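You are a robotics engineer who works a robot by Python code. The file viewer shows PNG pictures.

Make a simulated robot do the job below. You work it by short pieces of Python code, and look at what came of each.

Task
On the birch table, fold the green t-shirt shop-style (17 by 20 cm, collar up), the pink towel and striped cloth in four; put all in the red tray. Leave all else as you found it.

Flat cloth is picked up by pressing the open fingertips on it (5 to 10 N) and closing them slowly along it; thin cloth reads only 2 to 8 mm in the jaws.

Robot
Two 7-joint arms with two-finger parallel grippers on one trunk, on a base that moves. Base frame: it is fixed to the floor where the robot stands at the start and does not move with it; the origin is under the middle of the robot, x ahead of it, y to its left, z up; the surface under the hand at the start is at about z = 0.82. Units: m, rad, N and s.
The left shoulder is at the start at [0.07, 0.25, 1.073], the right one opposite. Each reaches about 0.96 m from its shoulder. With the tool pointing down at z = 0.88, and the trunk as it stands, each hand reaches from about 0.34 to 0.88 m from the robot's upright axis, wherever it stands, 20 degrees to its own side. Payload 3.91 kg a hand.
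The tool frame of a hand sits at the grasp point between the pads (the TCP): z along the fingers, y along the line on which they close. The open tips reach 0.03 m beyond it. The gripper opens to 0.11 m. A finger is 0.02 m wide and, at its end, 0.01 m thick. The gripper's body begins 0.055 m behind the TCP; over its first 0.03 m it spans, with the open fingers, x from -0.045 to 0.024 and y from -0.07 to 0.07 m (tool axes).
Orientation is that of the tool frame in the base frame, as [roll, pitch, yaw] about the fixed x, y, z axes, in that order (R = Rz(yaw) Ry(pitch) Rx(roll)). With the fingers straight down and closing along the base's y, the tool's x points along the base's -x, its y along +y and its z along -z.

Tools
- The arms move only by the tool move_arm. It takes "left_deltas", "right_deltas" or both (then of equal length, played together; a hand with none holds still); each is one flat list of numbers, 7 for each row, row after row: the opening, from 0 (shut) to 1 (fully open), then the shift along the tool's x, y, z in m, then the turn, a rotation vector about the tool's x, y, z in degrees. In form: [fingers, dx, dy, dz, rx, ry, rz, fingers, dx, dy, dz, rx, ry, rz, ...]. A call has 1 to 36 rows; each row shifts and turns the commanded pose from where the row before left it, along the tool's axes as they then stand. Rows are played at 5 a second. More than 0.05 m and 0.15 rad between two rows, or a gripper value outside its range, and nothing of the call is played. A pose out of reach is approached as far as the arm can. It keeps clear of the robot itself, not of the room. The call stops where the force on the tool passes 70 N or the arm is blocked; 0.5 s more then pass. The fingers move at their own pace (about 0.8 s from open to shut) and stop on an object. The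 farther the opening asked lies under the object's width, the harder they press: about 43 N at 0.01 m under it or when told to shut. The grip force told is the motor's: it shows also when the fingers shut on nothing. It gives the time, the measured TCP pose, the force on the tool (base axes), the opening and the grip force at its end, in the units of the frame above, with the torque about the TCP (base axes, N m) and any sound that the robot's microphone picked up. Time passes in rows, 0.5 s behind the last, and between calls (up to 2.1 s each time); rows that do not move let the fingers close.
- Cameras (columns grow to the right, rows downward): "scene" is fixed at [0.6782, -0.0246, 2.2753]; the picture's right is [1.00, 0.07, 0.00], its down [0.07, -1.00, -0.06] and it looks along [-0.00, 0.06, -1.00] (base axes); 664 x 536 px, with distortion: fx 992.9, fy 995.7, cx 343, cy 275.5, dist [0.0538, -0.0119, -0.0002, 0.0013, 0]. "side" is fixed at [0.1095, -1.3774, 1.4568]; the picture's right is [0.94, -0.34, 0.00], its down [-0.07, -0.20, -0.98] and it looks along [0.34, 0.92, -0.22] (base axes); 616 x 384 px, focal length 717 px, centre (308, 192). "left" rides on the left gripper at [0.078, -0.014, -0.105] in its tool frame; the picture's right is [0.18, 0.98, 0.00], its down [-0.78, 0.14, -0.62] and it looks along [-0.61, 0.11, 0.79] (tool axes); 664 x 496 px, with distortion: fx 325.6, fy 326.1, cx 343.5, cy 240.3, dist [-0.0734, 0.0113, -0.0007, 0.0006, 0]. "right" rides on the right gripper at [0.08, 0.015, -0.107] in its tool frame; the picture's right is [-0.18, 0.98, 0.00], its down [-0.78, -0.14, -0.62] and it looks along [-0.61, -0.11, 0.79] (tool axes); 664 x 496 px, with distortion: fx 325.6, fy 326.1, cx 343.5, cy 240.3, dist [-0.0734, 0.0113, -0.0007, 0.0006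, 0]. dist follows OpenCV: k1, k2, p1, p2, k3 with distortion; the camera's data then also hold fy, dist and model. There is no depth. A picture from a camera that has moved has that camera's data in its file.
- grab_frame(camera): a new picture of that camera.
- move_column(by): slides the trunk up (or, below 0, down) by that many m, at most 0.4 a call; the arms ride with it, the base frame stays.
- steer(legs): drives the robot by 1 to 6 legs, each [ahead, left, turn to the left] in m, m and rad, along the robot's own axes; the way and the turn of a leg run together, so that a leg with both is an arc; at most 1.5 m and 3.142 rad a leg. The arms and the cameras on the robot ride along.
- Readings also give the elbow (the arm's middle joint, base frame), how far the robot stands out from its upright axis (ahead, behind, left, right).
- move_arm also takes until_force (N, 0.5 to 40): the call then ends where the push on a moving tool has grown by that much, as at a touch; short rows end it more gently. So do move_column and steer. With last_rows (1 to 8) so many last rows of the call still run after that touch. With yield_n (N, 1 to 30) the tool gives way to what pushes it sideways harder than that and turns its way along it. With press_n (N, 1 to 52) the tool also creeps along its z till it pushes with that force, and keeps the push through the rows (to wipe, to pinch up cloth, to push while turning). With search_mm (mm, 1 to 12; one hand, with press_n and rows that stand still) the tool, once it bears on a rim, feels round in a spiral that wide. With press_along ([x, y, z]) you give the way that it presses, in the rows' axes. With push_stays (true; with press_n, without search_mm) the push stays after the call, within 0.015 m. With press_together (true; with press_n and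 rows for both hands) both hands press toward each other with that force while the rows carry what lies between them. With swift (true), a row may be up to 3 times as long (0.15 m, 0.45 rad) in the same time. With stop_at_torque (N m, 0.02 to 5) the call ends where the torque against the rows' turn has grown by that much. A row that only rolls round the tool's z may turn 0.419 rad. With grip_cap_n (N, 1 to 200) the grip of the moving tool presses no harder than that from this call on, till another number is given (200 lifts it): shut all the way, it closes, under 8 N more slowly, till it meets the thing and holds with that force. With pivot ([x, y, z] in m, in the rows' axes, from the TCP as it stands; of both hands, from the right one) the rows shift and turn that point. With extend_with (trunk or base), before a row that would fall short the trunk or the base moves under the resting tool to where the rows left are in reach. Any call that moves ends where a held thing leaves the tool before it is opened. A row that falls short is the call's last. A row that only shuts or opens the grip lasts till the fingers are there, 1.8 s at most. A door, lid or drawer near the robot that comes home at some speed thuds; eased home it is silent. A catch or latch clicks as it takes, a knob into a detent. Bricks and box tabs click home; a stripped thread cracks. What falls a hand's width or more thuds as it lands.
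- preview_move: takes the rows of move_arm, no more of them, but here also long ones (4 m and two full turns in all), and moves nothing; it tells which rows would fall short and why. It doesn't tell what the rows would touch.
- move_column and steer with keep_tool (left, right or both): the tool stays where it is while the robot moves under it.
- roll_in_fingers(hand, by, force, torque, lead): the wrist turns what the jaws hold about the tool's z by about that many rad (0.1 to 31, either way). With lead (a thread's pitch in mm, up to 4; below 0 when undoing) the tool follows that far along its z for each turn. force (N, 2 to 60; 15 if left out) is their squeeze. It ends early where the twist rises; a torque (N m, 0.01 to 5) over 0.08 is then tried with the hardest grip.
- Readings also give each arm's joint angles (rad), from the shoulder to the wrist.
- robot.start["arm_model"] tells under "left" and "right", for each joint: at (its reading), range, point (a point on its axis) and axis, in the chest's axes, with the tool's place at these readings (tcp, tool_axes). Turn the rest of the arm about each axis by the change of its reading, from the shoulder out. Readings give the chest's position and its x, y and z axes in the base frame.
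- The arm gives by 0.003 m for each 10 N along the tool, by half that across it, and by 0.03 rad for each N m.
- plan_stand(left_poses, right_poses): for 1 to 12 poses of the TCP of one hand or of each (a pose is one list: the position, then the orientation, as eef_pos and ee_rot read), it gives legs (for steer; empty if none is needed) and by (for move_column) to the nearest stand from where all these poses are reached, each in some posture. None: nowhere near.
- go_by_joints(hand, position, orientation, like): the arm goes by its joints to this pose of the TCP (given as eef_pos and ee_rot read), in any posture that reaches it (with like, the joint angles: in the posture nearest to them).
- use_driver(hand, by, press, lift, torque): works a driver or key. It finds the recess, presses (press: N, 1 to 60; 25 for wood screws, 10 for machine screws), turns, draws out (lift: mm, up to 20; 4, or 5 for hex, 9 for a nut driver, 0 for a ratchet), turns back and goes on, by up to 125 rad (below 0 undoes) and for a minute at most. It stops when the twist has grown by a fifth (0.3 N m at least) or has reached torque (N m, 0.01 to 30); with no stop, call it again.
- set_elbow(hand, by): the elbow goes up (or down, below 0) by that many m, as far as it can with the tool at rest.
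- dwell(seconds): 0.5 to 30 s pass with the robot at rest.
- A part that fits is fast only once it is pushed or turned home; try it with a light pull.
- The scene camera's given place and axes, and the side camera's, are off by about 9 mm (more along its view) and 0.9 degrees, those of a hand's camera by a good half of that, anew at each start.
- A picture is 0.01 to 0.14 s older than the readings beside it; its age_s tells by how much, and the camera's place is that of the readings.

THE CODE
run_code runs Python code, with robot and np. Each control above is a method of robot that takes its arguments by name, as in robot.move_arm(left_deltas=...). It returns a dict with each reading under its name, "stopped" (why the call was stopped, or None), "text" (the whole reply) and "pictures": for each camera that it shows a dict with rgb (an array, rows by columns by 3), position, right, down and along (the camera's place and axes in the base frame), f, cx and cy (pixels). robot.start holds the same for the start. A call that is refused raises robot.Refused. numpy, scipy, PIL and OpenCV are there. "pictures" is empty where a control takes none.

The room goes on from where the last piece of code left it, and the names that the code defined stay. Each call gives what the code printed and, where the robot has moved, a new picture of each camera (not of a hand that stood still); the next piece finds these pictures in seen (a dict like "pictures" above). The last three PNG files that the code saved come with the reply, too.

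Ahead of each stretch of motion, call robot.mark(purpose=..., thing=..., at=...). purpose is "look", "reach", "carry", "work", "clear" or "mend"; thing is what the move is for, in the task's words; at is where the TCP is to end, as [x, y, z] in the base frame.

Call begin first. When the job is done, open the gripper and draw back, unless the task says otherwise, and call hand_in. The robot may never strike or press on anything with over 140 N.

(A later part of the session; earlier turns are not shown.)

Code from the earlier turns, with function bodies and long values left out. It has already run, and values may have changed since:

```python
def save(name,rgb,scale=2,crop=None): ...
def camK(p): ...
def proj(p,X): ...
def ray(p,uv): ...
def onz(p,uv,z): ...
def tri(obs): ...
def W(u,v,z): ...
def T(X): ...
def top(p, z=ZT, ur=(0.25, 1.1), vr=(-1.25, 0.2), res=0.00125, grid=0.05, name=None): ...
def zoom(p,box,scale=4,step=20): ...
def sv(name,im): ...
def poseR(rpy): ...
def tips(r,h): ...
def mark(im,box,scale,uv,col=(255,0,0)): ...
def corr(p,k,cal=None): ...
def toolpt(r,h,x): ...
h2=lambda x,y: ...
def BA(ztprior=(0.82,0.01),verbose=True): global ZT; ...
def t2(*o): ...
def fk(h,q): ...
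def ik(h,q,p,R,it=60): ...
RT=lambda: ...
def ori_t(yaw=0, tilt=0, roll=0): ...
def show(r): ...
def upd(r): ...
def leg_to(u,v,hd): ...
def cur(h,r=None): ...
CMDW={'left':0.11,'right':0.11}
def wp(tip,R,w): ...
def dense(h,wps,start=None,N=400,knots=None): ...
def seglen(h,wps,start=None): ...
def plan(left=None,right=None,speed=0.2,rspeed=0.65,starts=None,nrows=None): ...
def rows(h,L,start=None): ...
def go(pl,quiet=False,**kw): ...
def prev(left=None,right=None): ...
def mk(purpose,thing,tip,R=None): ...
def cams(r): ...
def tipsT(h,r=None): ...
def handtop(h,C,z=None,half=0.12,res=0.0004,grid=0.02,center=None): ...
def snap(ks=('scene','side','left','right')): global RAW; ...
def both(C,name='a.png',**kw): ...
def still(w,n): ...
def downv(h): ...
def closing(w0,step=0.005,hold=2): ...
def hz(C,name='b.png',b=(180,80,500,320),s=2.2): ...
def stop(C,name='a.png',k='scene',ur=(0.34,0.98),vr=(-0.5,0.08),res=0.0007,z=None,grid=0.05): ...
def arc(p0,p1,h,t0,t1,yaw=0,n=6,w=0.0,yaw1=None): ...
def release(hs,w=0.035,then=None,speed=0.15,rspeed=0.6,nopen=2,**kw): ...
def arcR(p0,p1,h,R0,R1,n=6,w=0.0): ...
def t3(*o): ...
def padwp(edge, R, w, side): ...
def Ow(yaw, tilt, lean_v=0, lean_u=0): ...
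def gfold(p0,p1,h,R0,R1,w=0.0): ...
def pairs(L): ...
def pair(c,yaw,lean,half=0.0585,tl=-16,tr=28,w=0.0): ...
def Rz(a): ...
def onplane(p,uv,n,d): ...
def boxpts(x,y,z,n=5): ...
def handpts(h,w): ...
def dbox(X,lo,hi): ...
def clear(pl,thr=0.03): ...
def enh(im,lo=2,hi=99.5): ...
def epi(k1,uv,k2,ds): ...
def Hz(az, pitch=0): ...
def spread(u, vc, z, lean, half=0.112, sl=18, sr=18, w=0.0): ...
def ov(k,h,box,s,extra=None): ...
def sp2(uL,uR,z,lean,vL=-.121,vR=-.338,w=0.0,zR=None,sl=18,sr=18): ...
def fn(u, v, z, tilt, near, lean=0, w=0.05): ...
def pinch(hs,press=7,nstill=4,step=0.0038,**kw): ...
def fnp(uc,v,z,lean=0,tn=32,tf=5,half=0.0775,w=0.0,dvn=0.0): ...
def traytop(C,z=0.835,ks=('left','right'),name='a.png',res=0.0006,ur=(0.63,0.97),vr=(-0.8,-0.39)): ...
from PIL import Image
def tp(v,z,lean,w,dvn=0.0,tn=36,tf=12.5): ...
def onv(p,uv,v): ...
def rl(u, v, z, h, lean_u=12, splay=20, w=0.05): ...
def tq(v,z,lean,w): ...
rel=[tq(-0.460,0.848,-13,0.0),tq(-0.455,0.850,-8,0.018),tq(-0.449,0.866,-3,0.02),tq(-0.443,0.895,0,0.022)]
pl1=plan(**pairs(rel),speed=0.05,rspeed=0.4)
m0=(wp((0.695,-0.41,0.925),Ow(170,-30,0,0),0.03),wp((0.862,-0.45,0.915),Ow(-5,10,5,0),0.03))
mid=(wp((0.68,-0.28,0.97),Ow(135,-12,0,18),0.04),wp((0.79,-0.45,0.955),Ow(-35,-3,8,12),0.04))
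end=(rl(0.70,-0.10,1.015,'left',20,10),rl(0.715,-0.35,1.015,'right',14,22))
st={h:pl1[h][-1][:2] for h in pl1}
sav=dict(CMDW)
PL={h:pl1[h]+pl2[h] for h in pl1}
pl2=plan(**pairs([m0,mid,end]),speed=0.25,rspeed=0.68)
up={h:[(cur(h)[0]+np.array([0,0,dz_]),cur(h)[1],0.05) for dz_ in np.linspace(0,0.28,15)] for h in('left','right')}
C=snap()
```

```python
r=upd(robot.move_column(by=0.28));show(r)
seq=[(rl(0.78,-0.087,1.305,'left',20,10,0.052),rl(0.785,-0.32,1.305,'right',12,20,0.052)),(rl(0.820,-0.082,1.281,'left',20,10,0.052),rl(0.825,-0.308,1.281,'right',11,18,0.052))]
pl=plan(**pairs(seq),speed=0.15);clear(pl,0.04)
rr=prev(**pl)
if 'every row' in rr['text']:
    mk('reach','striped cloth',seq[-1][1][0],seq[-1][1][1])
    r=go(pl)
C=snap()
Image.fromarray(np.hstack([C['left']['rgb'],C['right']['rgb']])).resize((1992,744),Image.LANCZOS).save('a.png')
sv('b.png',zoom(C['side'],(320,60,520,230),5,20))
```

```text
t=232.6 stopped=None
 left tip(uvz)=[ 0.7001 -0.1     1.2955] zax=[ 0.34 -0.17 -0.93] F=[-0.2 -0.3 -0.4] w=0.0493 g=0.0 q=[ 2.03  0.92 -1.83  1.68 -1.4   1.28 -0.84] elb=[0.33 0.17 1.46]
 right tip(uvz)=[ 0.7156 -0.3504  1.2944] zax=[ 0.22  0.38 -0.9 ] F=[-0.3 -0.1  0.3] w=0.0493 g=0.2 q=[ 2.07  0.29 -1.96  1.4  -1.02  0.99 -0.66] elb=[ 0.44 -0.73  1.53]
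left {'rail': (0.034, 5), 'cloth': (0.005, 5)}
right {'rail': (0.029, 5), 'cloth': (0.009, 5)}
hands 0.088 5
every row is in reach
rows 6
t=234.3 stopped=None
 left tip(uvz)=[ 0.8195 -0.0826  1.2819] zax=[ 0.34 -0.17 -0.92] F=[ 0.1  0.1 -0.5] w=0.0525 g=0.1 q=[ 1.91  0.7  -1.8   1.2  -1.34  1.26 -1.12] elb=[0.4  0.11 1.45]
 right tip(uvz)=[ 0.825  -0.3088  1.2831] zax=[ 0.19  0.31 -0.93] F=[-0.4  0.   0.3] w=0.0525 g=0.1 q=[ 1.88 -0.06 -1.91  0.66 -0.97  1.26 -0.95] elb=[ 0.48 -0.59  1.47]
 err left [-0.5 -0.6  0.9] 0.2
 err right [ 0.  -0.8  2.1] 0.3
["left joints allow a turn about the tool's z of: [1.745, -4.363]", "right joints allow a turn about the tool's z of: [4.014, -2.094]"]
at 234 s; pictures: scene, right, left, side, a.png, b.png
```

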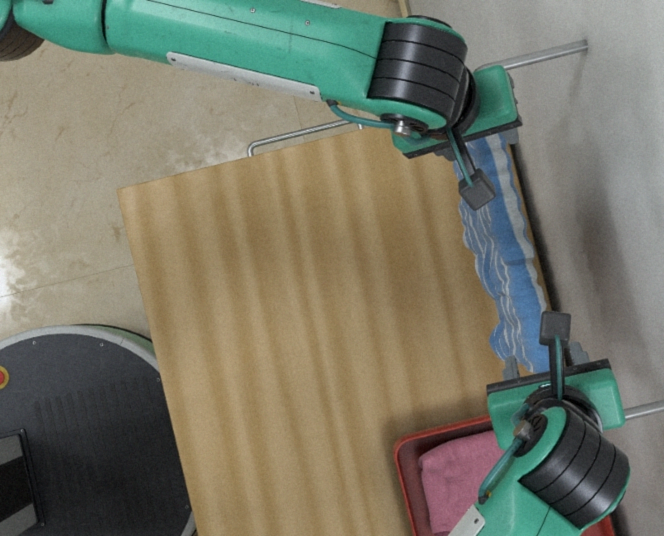

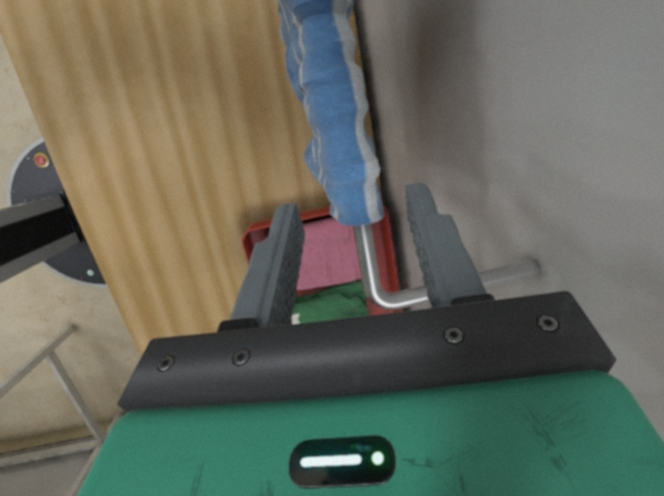

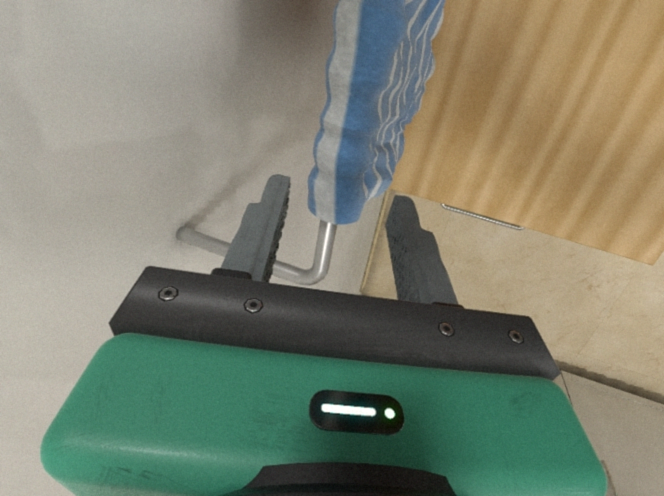

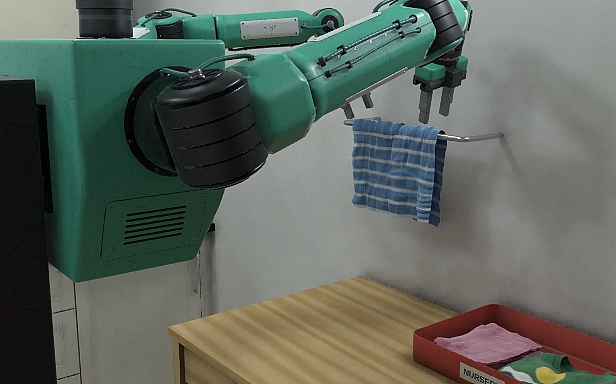

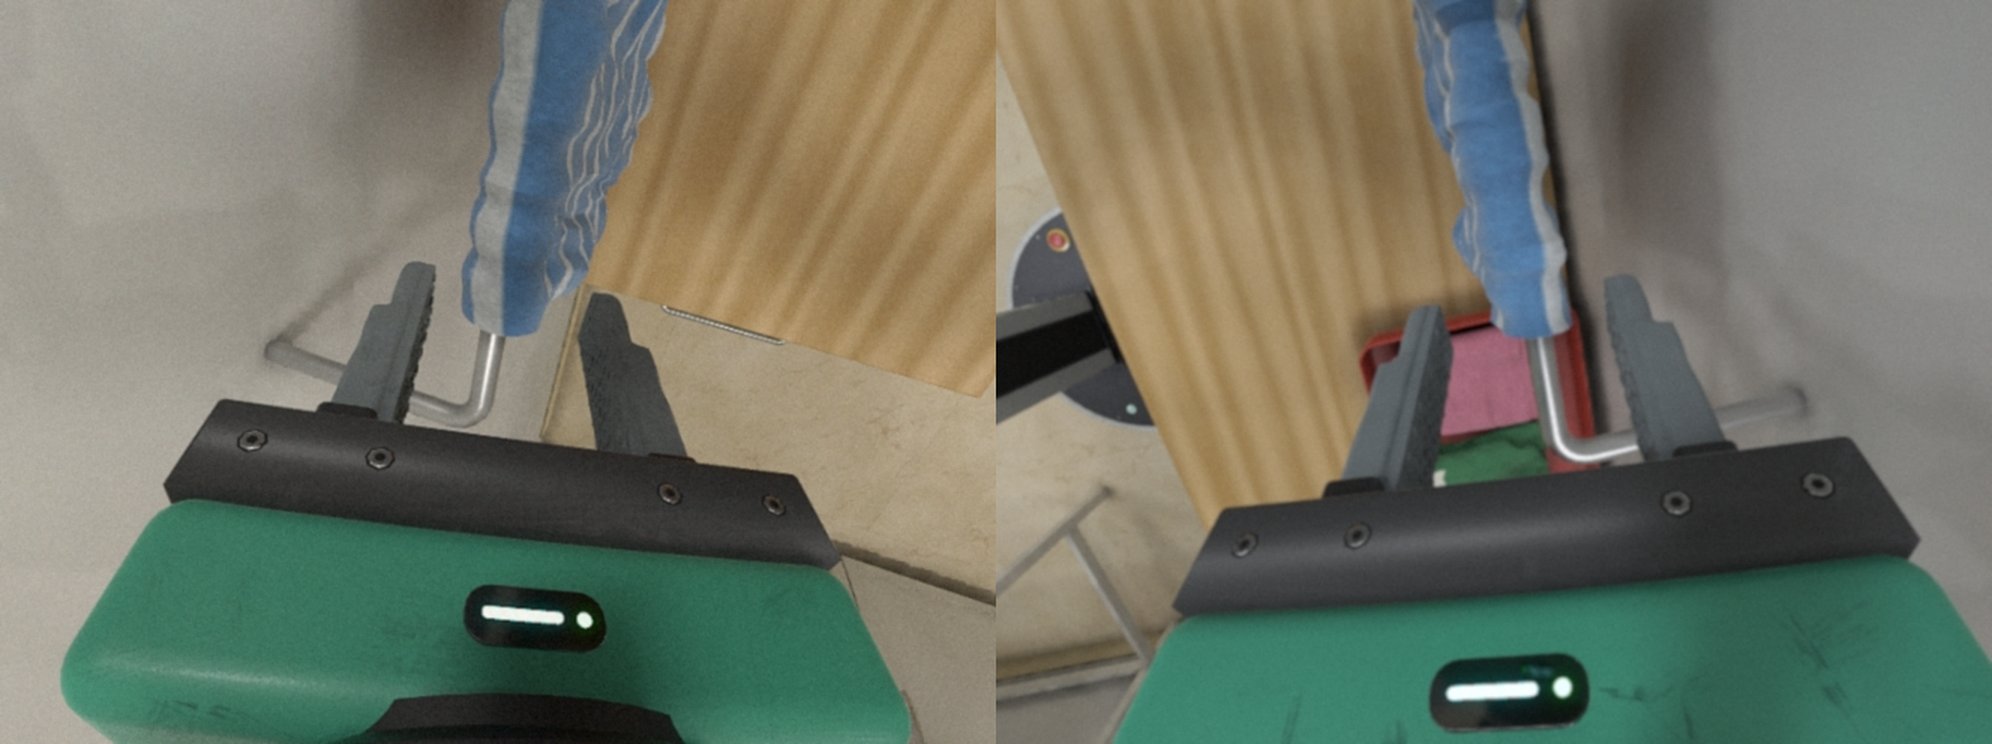

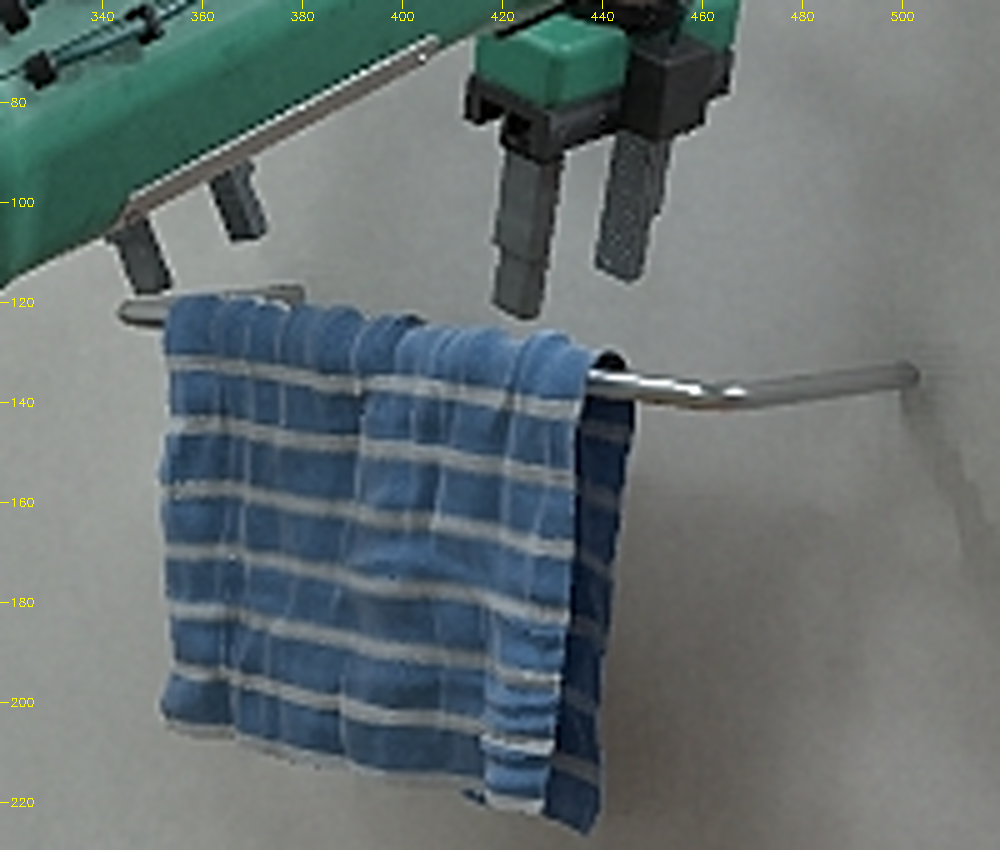

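```python
sv('a.png',zoom(C['left'],(240,150,440,310),6,20))
sv('b.png',zoom(C['right'],(260,150,460,320),6,20))
def onzT(k,uv,z): return T(onz(C[k],uv,z)[0])
for k,pts in (('left',[(328,225),(324,250),(320,270)]),('right',[(361.5,228),(367,255),(375,288)])):
    for uv in pts: print(k,uv,[np.round(onzT(k,uv,z),4) for z in(1.242,1.246,1.25)])
print('cloth ends', [np.round(onzT('left',uv,1.26),3) for uv in [(335,222),(308,210),(360,218)]],[np.round(onzT('right',uv,1.26),3) for uv in [(357,224),(333,218),(383,216)]])
print(t3(('left',(315,275)),('side',(345,122))),t3(('right',(383,299)),('side',(465,139))))
print(t3(('right',(537,268)),('side',(502,134.5))),t3(('left',(184,233)),('side',(379,118))))
for h in('left','right'): print(h,np.round(tipsT(h),4) if True else '')
```

```text
left (328, 225) [array([ 0.8353, -0.05  ,  1.242 ]), array([ 0.8341, -0.0519,  1.246 ]), array([ 0.833 , -0.0539,  1.25  ])]
left (324, 250) [array([ 0.8349, -0.0304,  1.242 ]), array([ 0.8338, -0.0328,  1.246 ]), array([ 0.8326, -0.0351,  1.25  ])]
left (320, 270) [array([ 0.8352, -0.0133,  1.242 ]), array([ 0.834 , -0.0161,  1.246 ]), array([ 0.8329, -0.0188,  1.25  ])]
right (361.5, 228) [array([ 0.8339, -0.3321,  1.242 ]), array([ 0.8334, -0.3308,  1.246 ]), array([ 0.8328, -0.3295,  1.25  ])]
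right (367, 255) [array([ 0.8345, -0.351 ,  1.242 ]), array([ 0.834 , -0.3494,  1.246 ]), array([ 0.8334, -0.3477,  1.25  ])]
right (375, 288) [array([ 0.8363, -0.3761,  1.242 ]), array([ 0.8357, -0.374 ,  1.246 ]), array([ 0.835 , -0.3718,  1.25  ])]
cloth ends [array([ 0.826, -0.062,  1.26 ]), array([ 0.844, -0.064,  1.26 ]), array([ 0.812, -0.069,  1.26 ])] [array([ 0.829, -0.323,  1.26 ]), array([ 0.816, -0.317,  1.26 ]), array([ 0.845, -0.322,  1.26 ])]
(array([ 0.8371, -0.0114,  1.2468]), array([0.0004, 0.0004])) (array([ 0.8407, -0.385 ,  1.2451]), array([0.0009, 0.0009]))
(array([ 0.9569, -0.3896,  1.2452]), array([0.0005, 0.0005])) (array([ 0.9518, -0.0091,  1.248 ]), array([0.0018, 0.0018]))
left [[0.8271 0.1866 1.2894]
 [0.8315 0.1694 1.2923]
 [0.7802 0.1715 1.2714]
 [0.7846 0.1543 1.2743]]
right [[ 0.8584 -0.0591  1.2753]
 [ 0.8522 -0.0431  1.2808]
 [ 0.9075 -0.0436  1.2855]
 [ 0.9013 -0.0276  1.2909]]
at 234 s; pictures: a.png, b.png
```

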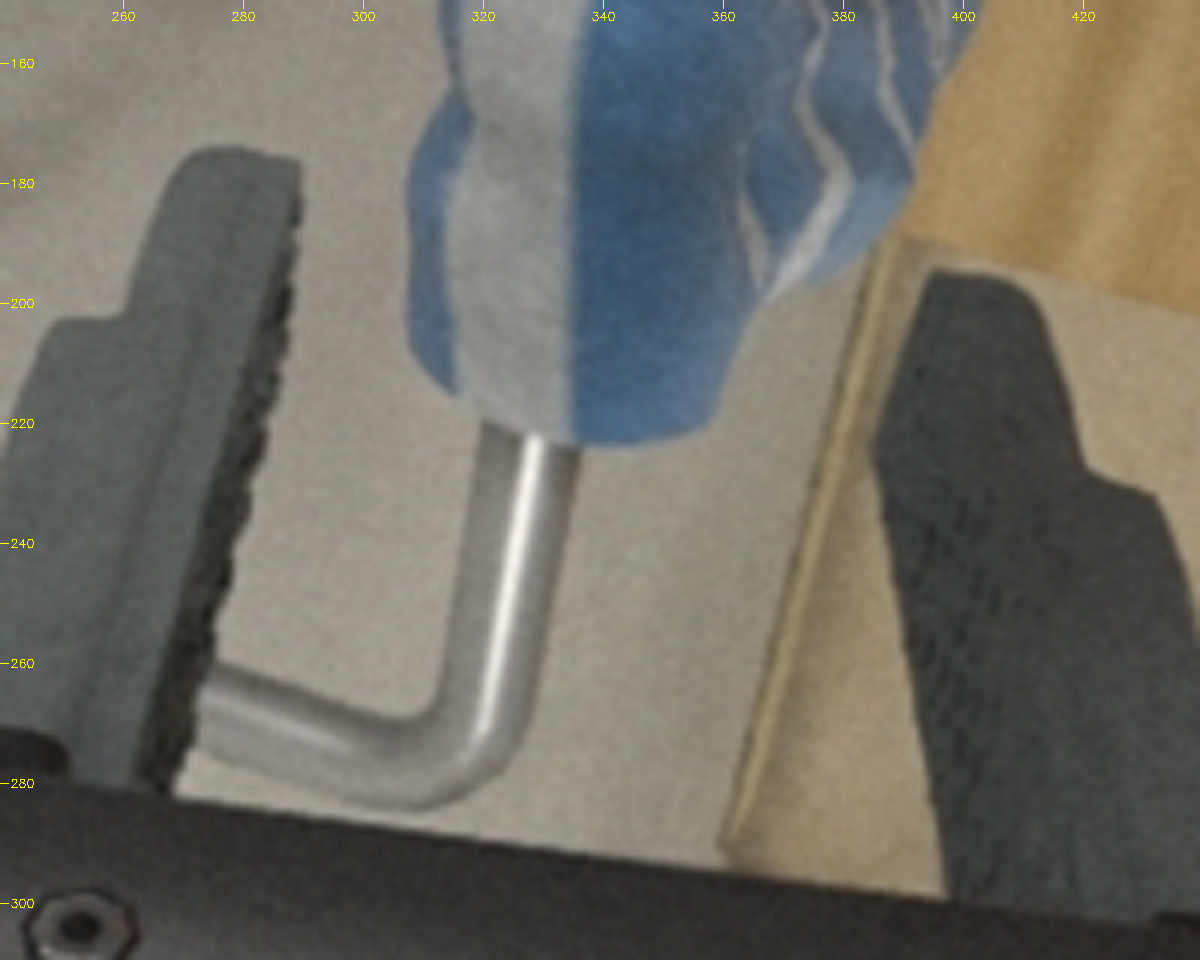

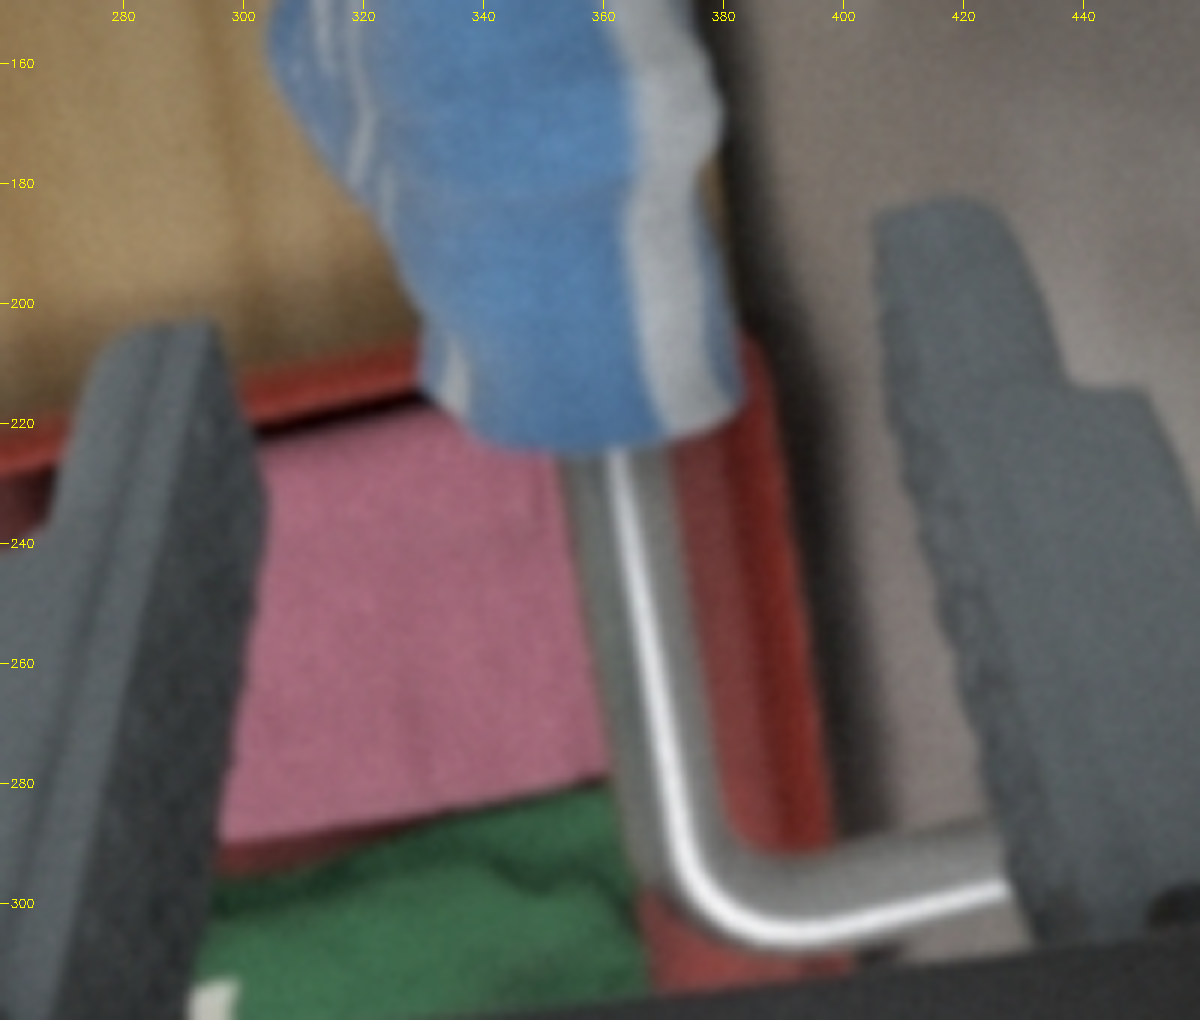

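```python
AX={'left':np.array([0.834,-0.084,1.246]),'right':np.array([0.8333,-0.303,1.246])}
LE={'left':18,'right':7};SP={'left':8,'right':15}
def rp(h,s,w):
    a=np.radians(LE[h]);p=AX[h]+s*np.array([-np.sin(a),0,np.cos(a)])
    return rl(*p,h,LE[h],SP[h],w)
def rpp(s,w): return rp('left',s,w),rp('right',s,w)
pl=plan(**pairs([rpp(0.016,0.052),rpp(-0.002,0.048)]),speed=0.06)
for w in (0.043,0.038,0.034,0.030,0.026,0.023):
    for h in pl: pl[h].append(rp(h,-0.002,w))
rr=prev(**pl)
if 'every row' in rr['text']:
    mk('reach','striped cloth',pl['right'][-1][0],pl['right'][-1][1])
    r=go(pl,grip_cap_n=12)
C=snap()
Image.fromarray(np.hstack([C['left']['rgb'],C['right']['rgb']])).resize((1992,744),Image.LANCZOS).save('a.png')
sv('b.png',zoom(C['side'],(320,60,520,230),5,20))
```

```text
every row is in reach
rows 11
t=238.5 stopped=None
 left tip(uvz)=[ 0.8347 -0.0838  1.2435] zax=[ 0.3  -0.14 -0.94] F=[0.  0.1 0. ] w=0.0227 g=0.0 q=[ 1.85  0.64 -1.82  1.12 -1.35  1.26 -1.14] elb=[0.42 0.09 1.44]
 right tip(uvz)=[ 0.8366 -0.3007  1.244 ] zax=[ 0.11  0.26 -0.96] F=[-0.2 -0.2  0.3] w=0.0253 g=0.0 q=[ 1.77 -0.23 -1.92  0.31 -0.96  1.41 -1.09] elb=[ 0.47 -0.53  1.42]
 err left [ 0.1  0.2 -0.6] 0.4
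 err right [3.1 2.3 0. ] 0.4
["left joints allow a turn about the tool's z of: [1.745, -4.363]", "right joints allow a turn about the tool's z of: [4.014, -1.92]"]
at 239 s; pictures: scene, right, left, side, a.png, b.png
```

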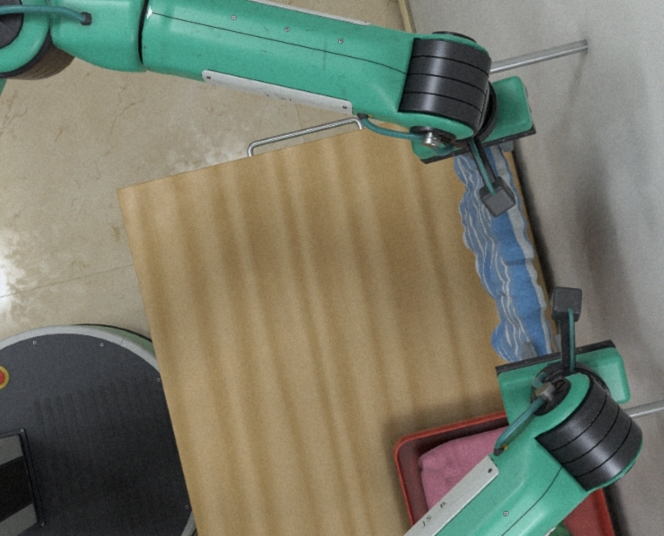

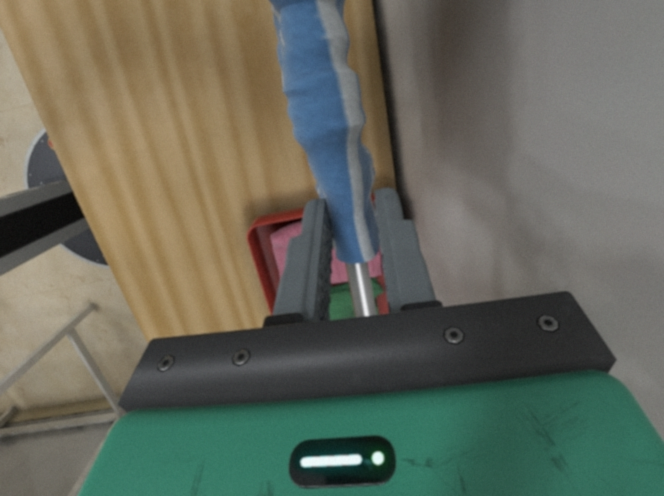

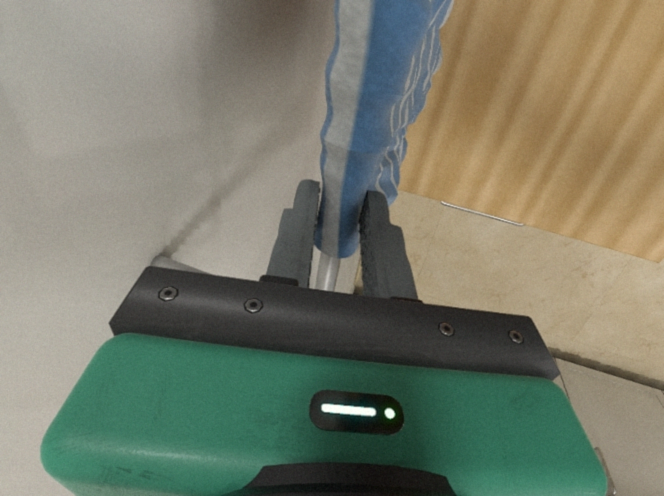

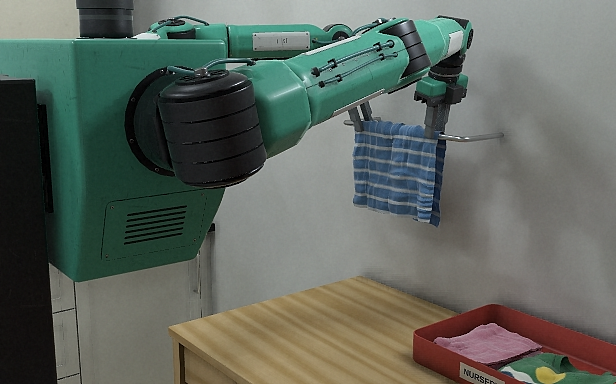

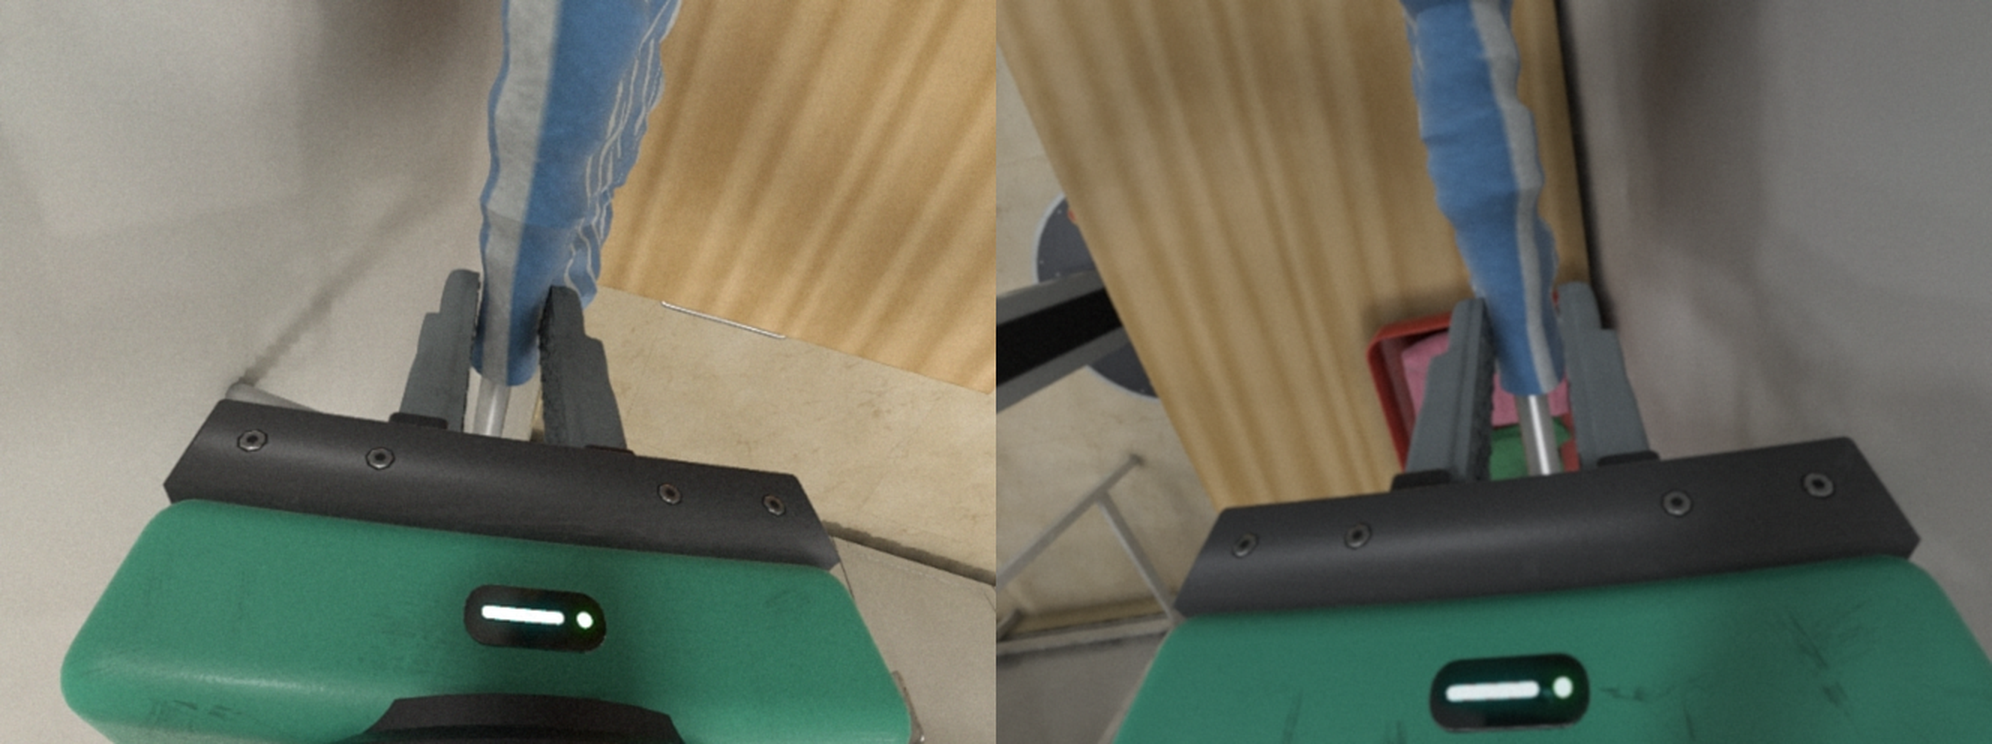

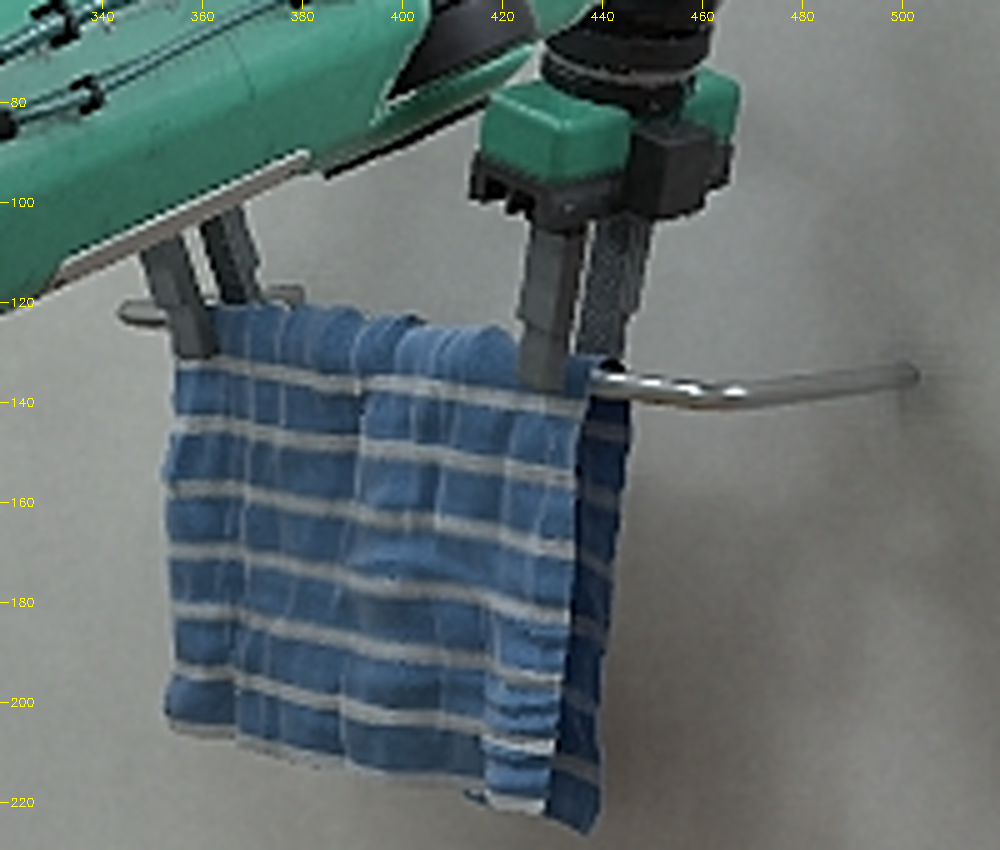

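```python
sv('a.png',zoom(C['left'],(270,160,410,300),7,10))
sv('b.png',zoom(C['right'],(280,170,420,325),7,10))
for k,pts in (('left',[(329,262),(325,288)]),('right',[(356,266),(362,312)])):
    p,R=cur(k)
    for uv in pts:
        X=onzT(k,uv,1.246);print(k,uv,np.round(X,4),'tool',np.round(R.T@(X-p),4))
```

```text
left (329, 262) [ 0.8343 -0.0493  1.246 ] tool [-0.0339 -0.0002 -0.0074]
left (325, 288) [ 0.8338 -0.0309  1.246 ] tool [-0.052   0.0004 -0.0101]
right (356, 266) [ 0.8333 -0.3311  1.246 ] tool [-0.0287 -0.0032 -0.0102]
right (362, 312) [ 0.8321 -0.3599  1.246 ] tool [-0.0565 -0.0045 -0.0179]
at 239 s; pictures: a.png, b.png
```

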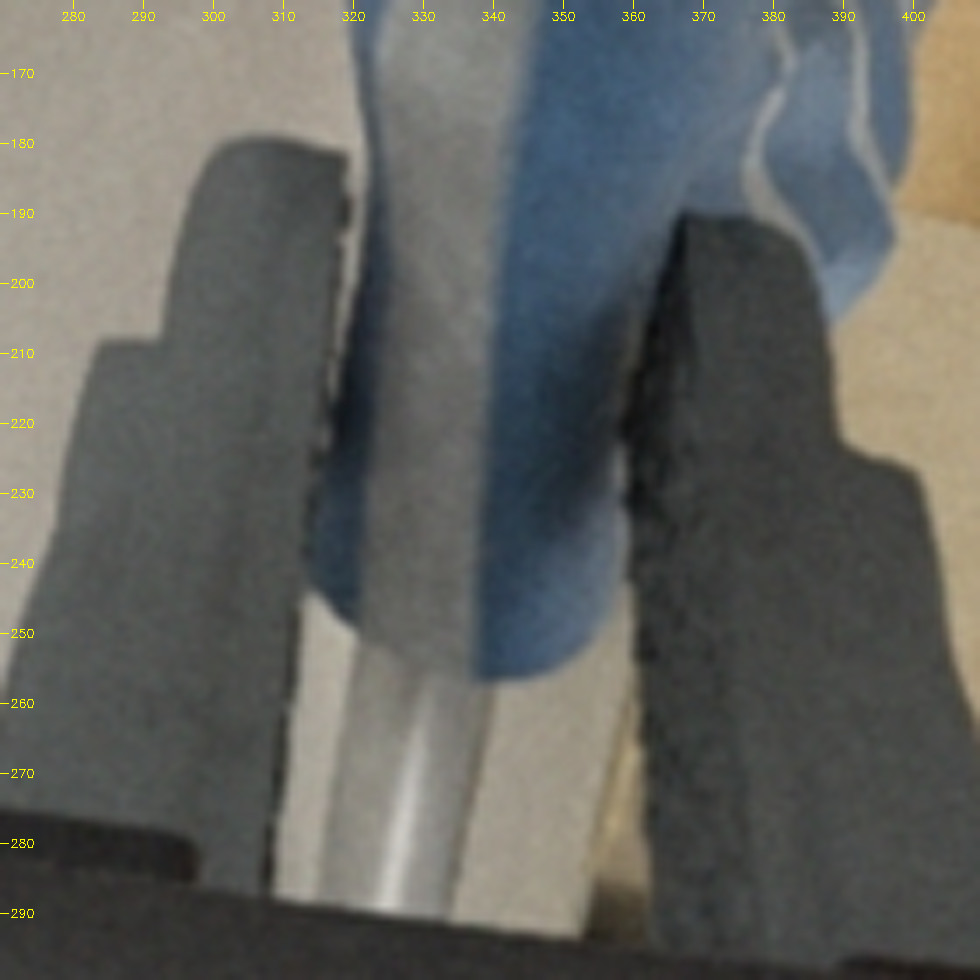

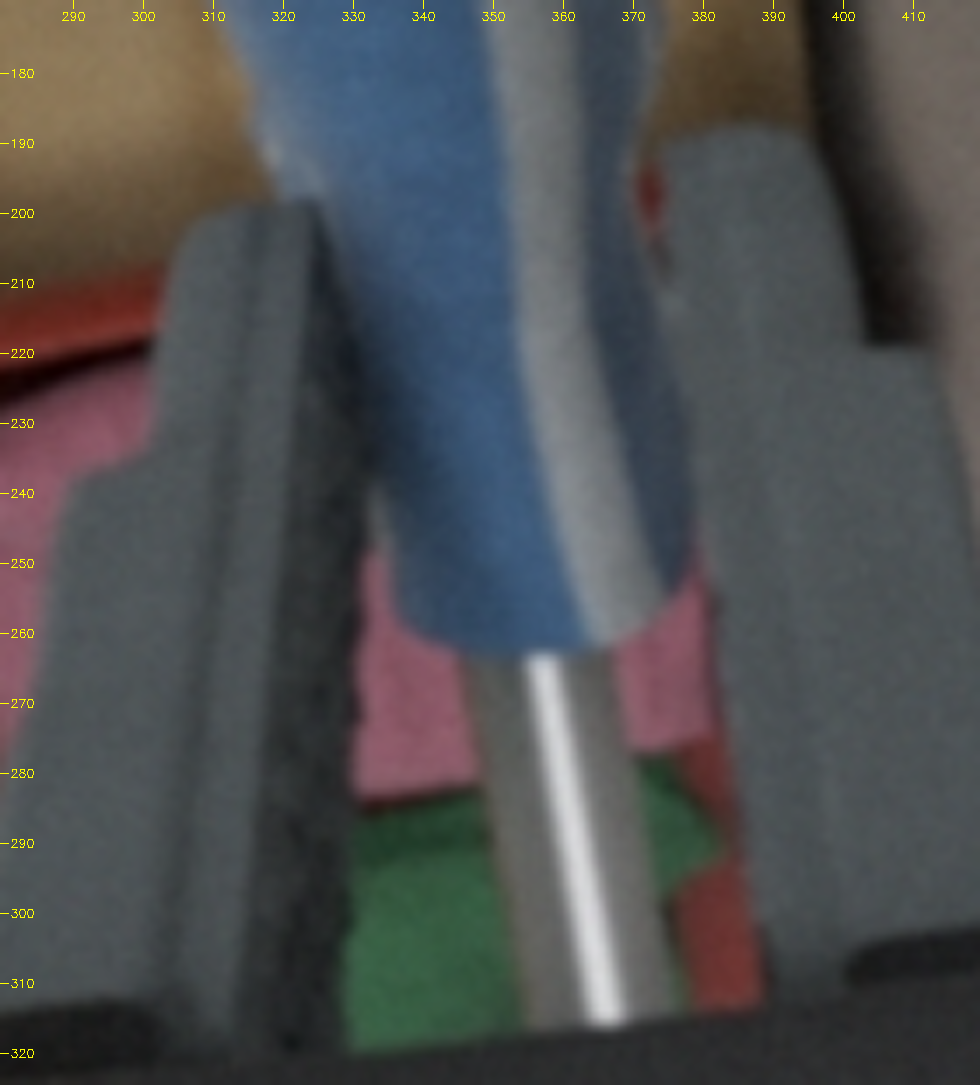

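```python
P0={h:cur(h) for h in('left','right')}
def off(h,s,w,dy=0.0):
    p,R=P0[h];a=np.radians(LE[h])
    return wp(p+s*np.array([-np.sin(a),0,np.cos(a)])+np.array([dy,0,0]),R,w)
ws=[0.019,0.015,0.011,0.006,0.0,0.0]
pl={'left':[off('left',0.0,w) for w in ws],'right':[off('right',0.0,w,-0.0026*min(1,(i+1)/2)) for i,w in enumerate(ws)]}
mk('reach','striped cloth',pl['right'][-1][0],pl['right'][-1][1])
r=go(pl,grip_cap_n=12)
C=snap()
Image.fromarray(np.hstack([C['left']['rgb'][100:350,200:480],C['right']['rgb'][100:350,200:480]])).resize((1680,750),Image.LANCZOS).save('a.png')
sv('b.png',zoom(C['side'],(320,60,520,230),5,20))
```

```text
rows 6
t=240.6 stopped=None
 left tip(uvz)=[ 0.835  -0.0837  1.2436] zax=[ 0.3  -0.14 -0.94] F=[-2.1  0.6 -0.2] w=0.0144 g=11.4 q=[ 1.85  0.64 -1.82  1.11 -1.35  1.26 -1.14] elb=[0.42 0.09 1.44]
 right tip(uvz)=[ 0.8337 -0.3012  1.244 ] zax=[ 0.12  0.26 -0.96] F=[2.6 1.5 1.4] w=0.0144 g=11.1 q=[ 1.79 -0.19 -1.92  0.41 -0.97  1.37 -1.04] elb=[ 0.48 -0.54  1.43]
 err left [0.3 0.1 0. ] 0.5
 err right [-0.3 -0.5 -0. ] 0.6
["left joints allow a turn about the tool's z of: [1.745, -4.363]", "right joints allow a turn about the tool's z of: [4.014, -1.92]"]
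at 241 s; pictures: scene, right, left, side, a.png, b.png
```

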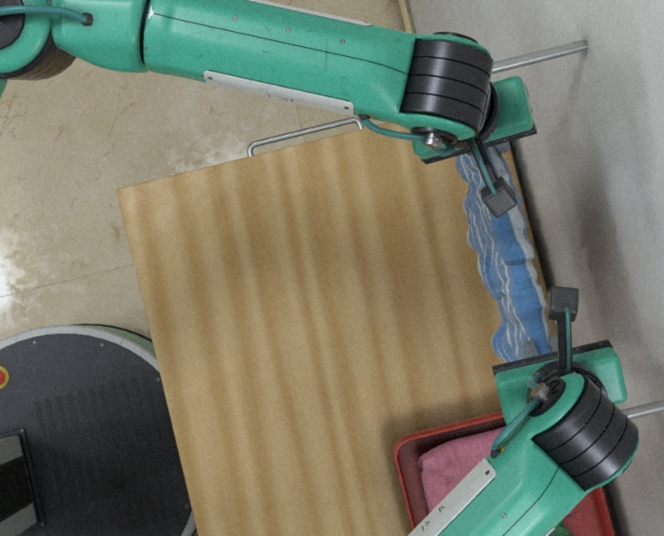

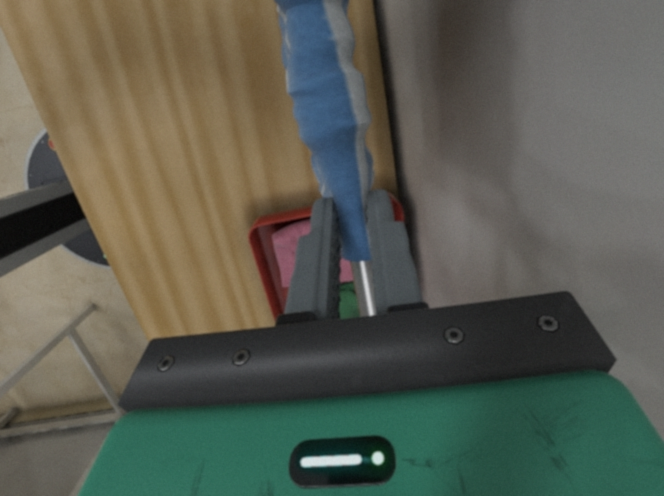

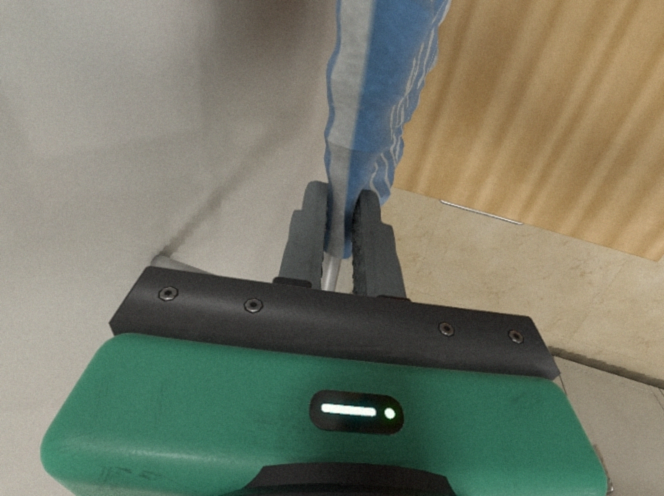

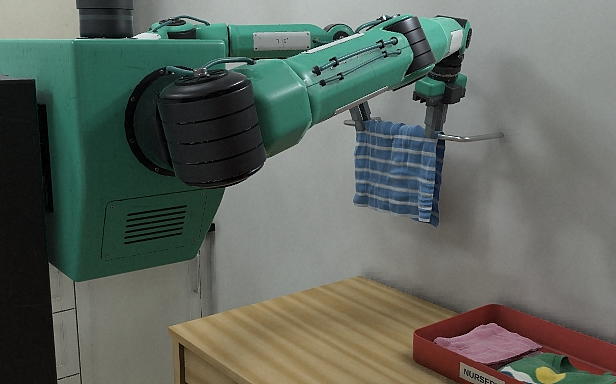

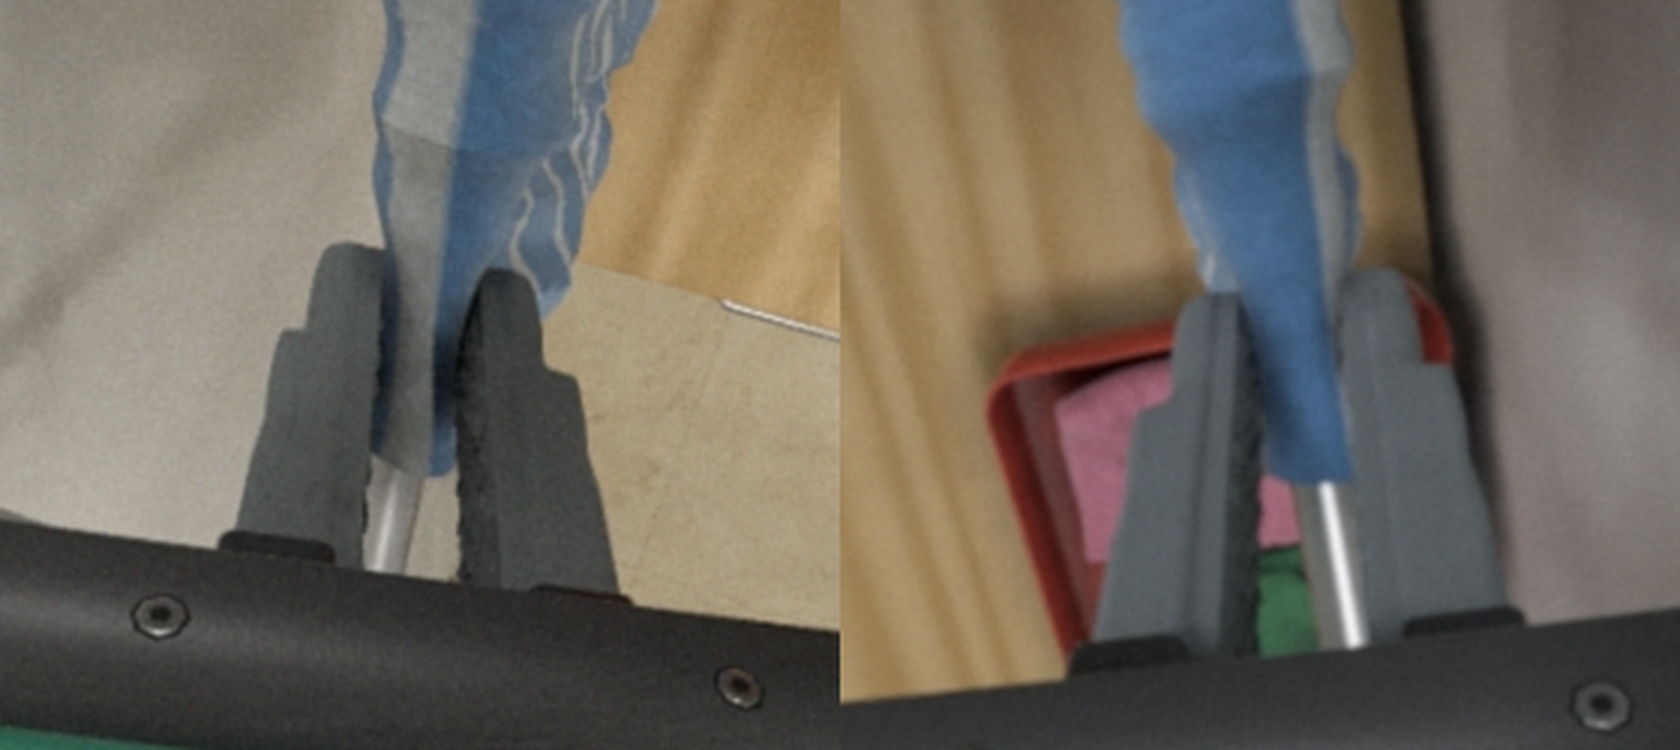

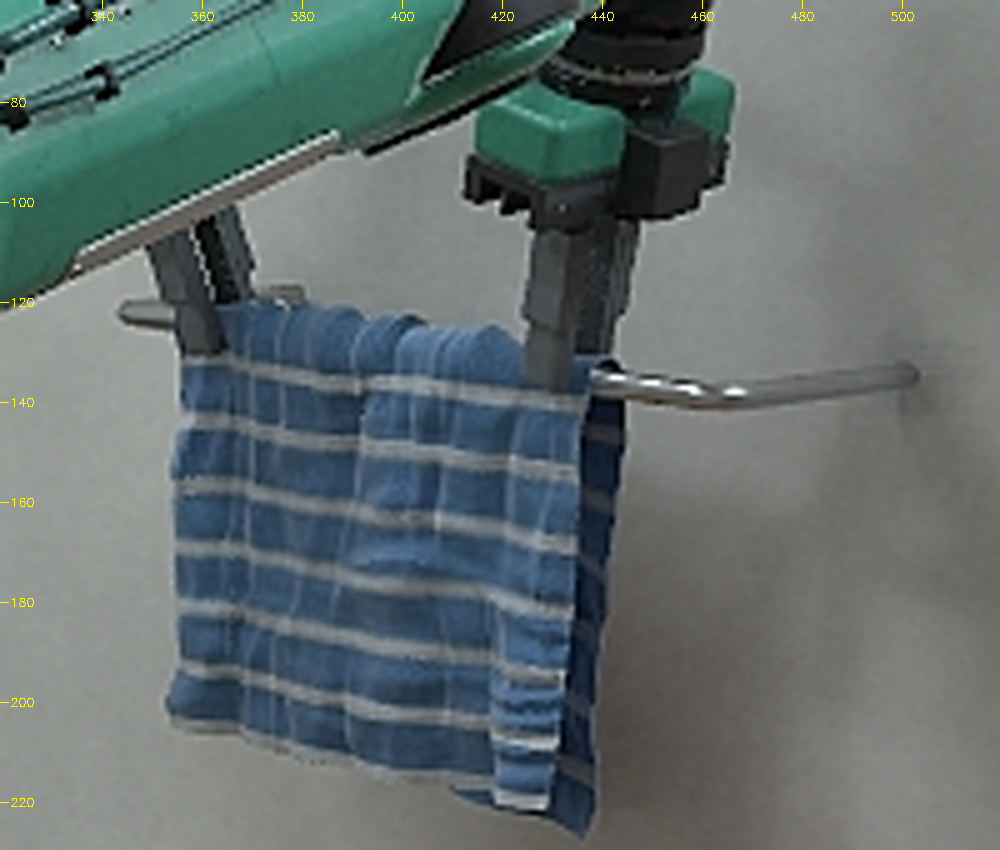

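```python
P0={h:cur(h) for h in('left','right')}
ss=[0.002,0.004,0.006,0.008,0.010,0.012,0.014,0.017,0.021,0.026,0.031]
pl={h:[off(h,s,0.0) for s in ss] for h in P0}
mk('work','striped cloth',pl['right'][-1][0],pl['right'][-1][1])
r=go(pl)
C=snap()
Image.fromarray(np.hstack([C['left']['rgb'][100:350,200:480],C['right']['rgb'][100:350,200:480]])).resize((1680,750),Image.LANCZOS).save('a.png')
sv('b.png',zoom(C['side'],(320,60,520,230),5,20))
```

```text
rows 11
t=243.6 stopped=None
 left tip(uvz)=[ 0.8255 -0.0841  1.2741] zax=[ 0.3  -0.14 -0.94] F=[ 0.1  0.2 -0.3] w=0.0029 g=10.2 q=[ 1.89  0.65 -1.8   1.13 -1.34  1.31 -1.13] elb=[0.41 0.09 1.45]
 right tip(uvz)=[ 0.8299 -0.3017  1.2743] zax=[ 0.12  0.26 -0.96] F=[-0.1  0.4  0.7] w=0.0026 g=13.2 q=[ 1.82 -0.2  -1.9   0.37 -0.96  1.43 -1.05] elb=[ 0.47 -0.54  1.45]
 err left [ 0.1 -0.4  1. ] 0.2
 err right [-0.  -0.5 -0.5] 0.4
["left joints allow a turn about the tool's z of: [1.745, -4.363]", "right joints allow a turn about the tool's z of: [4.014, -1.92]"]
at 244 s; pictures: scene, right, left, side, a.png, b.png
```

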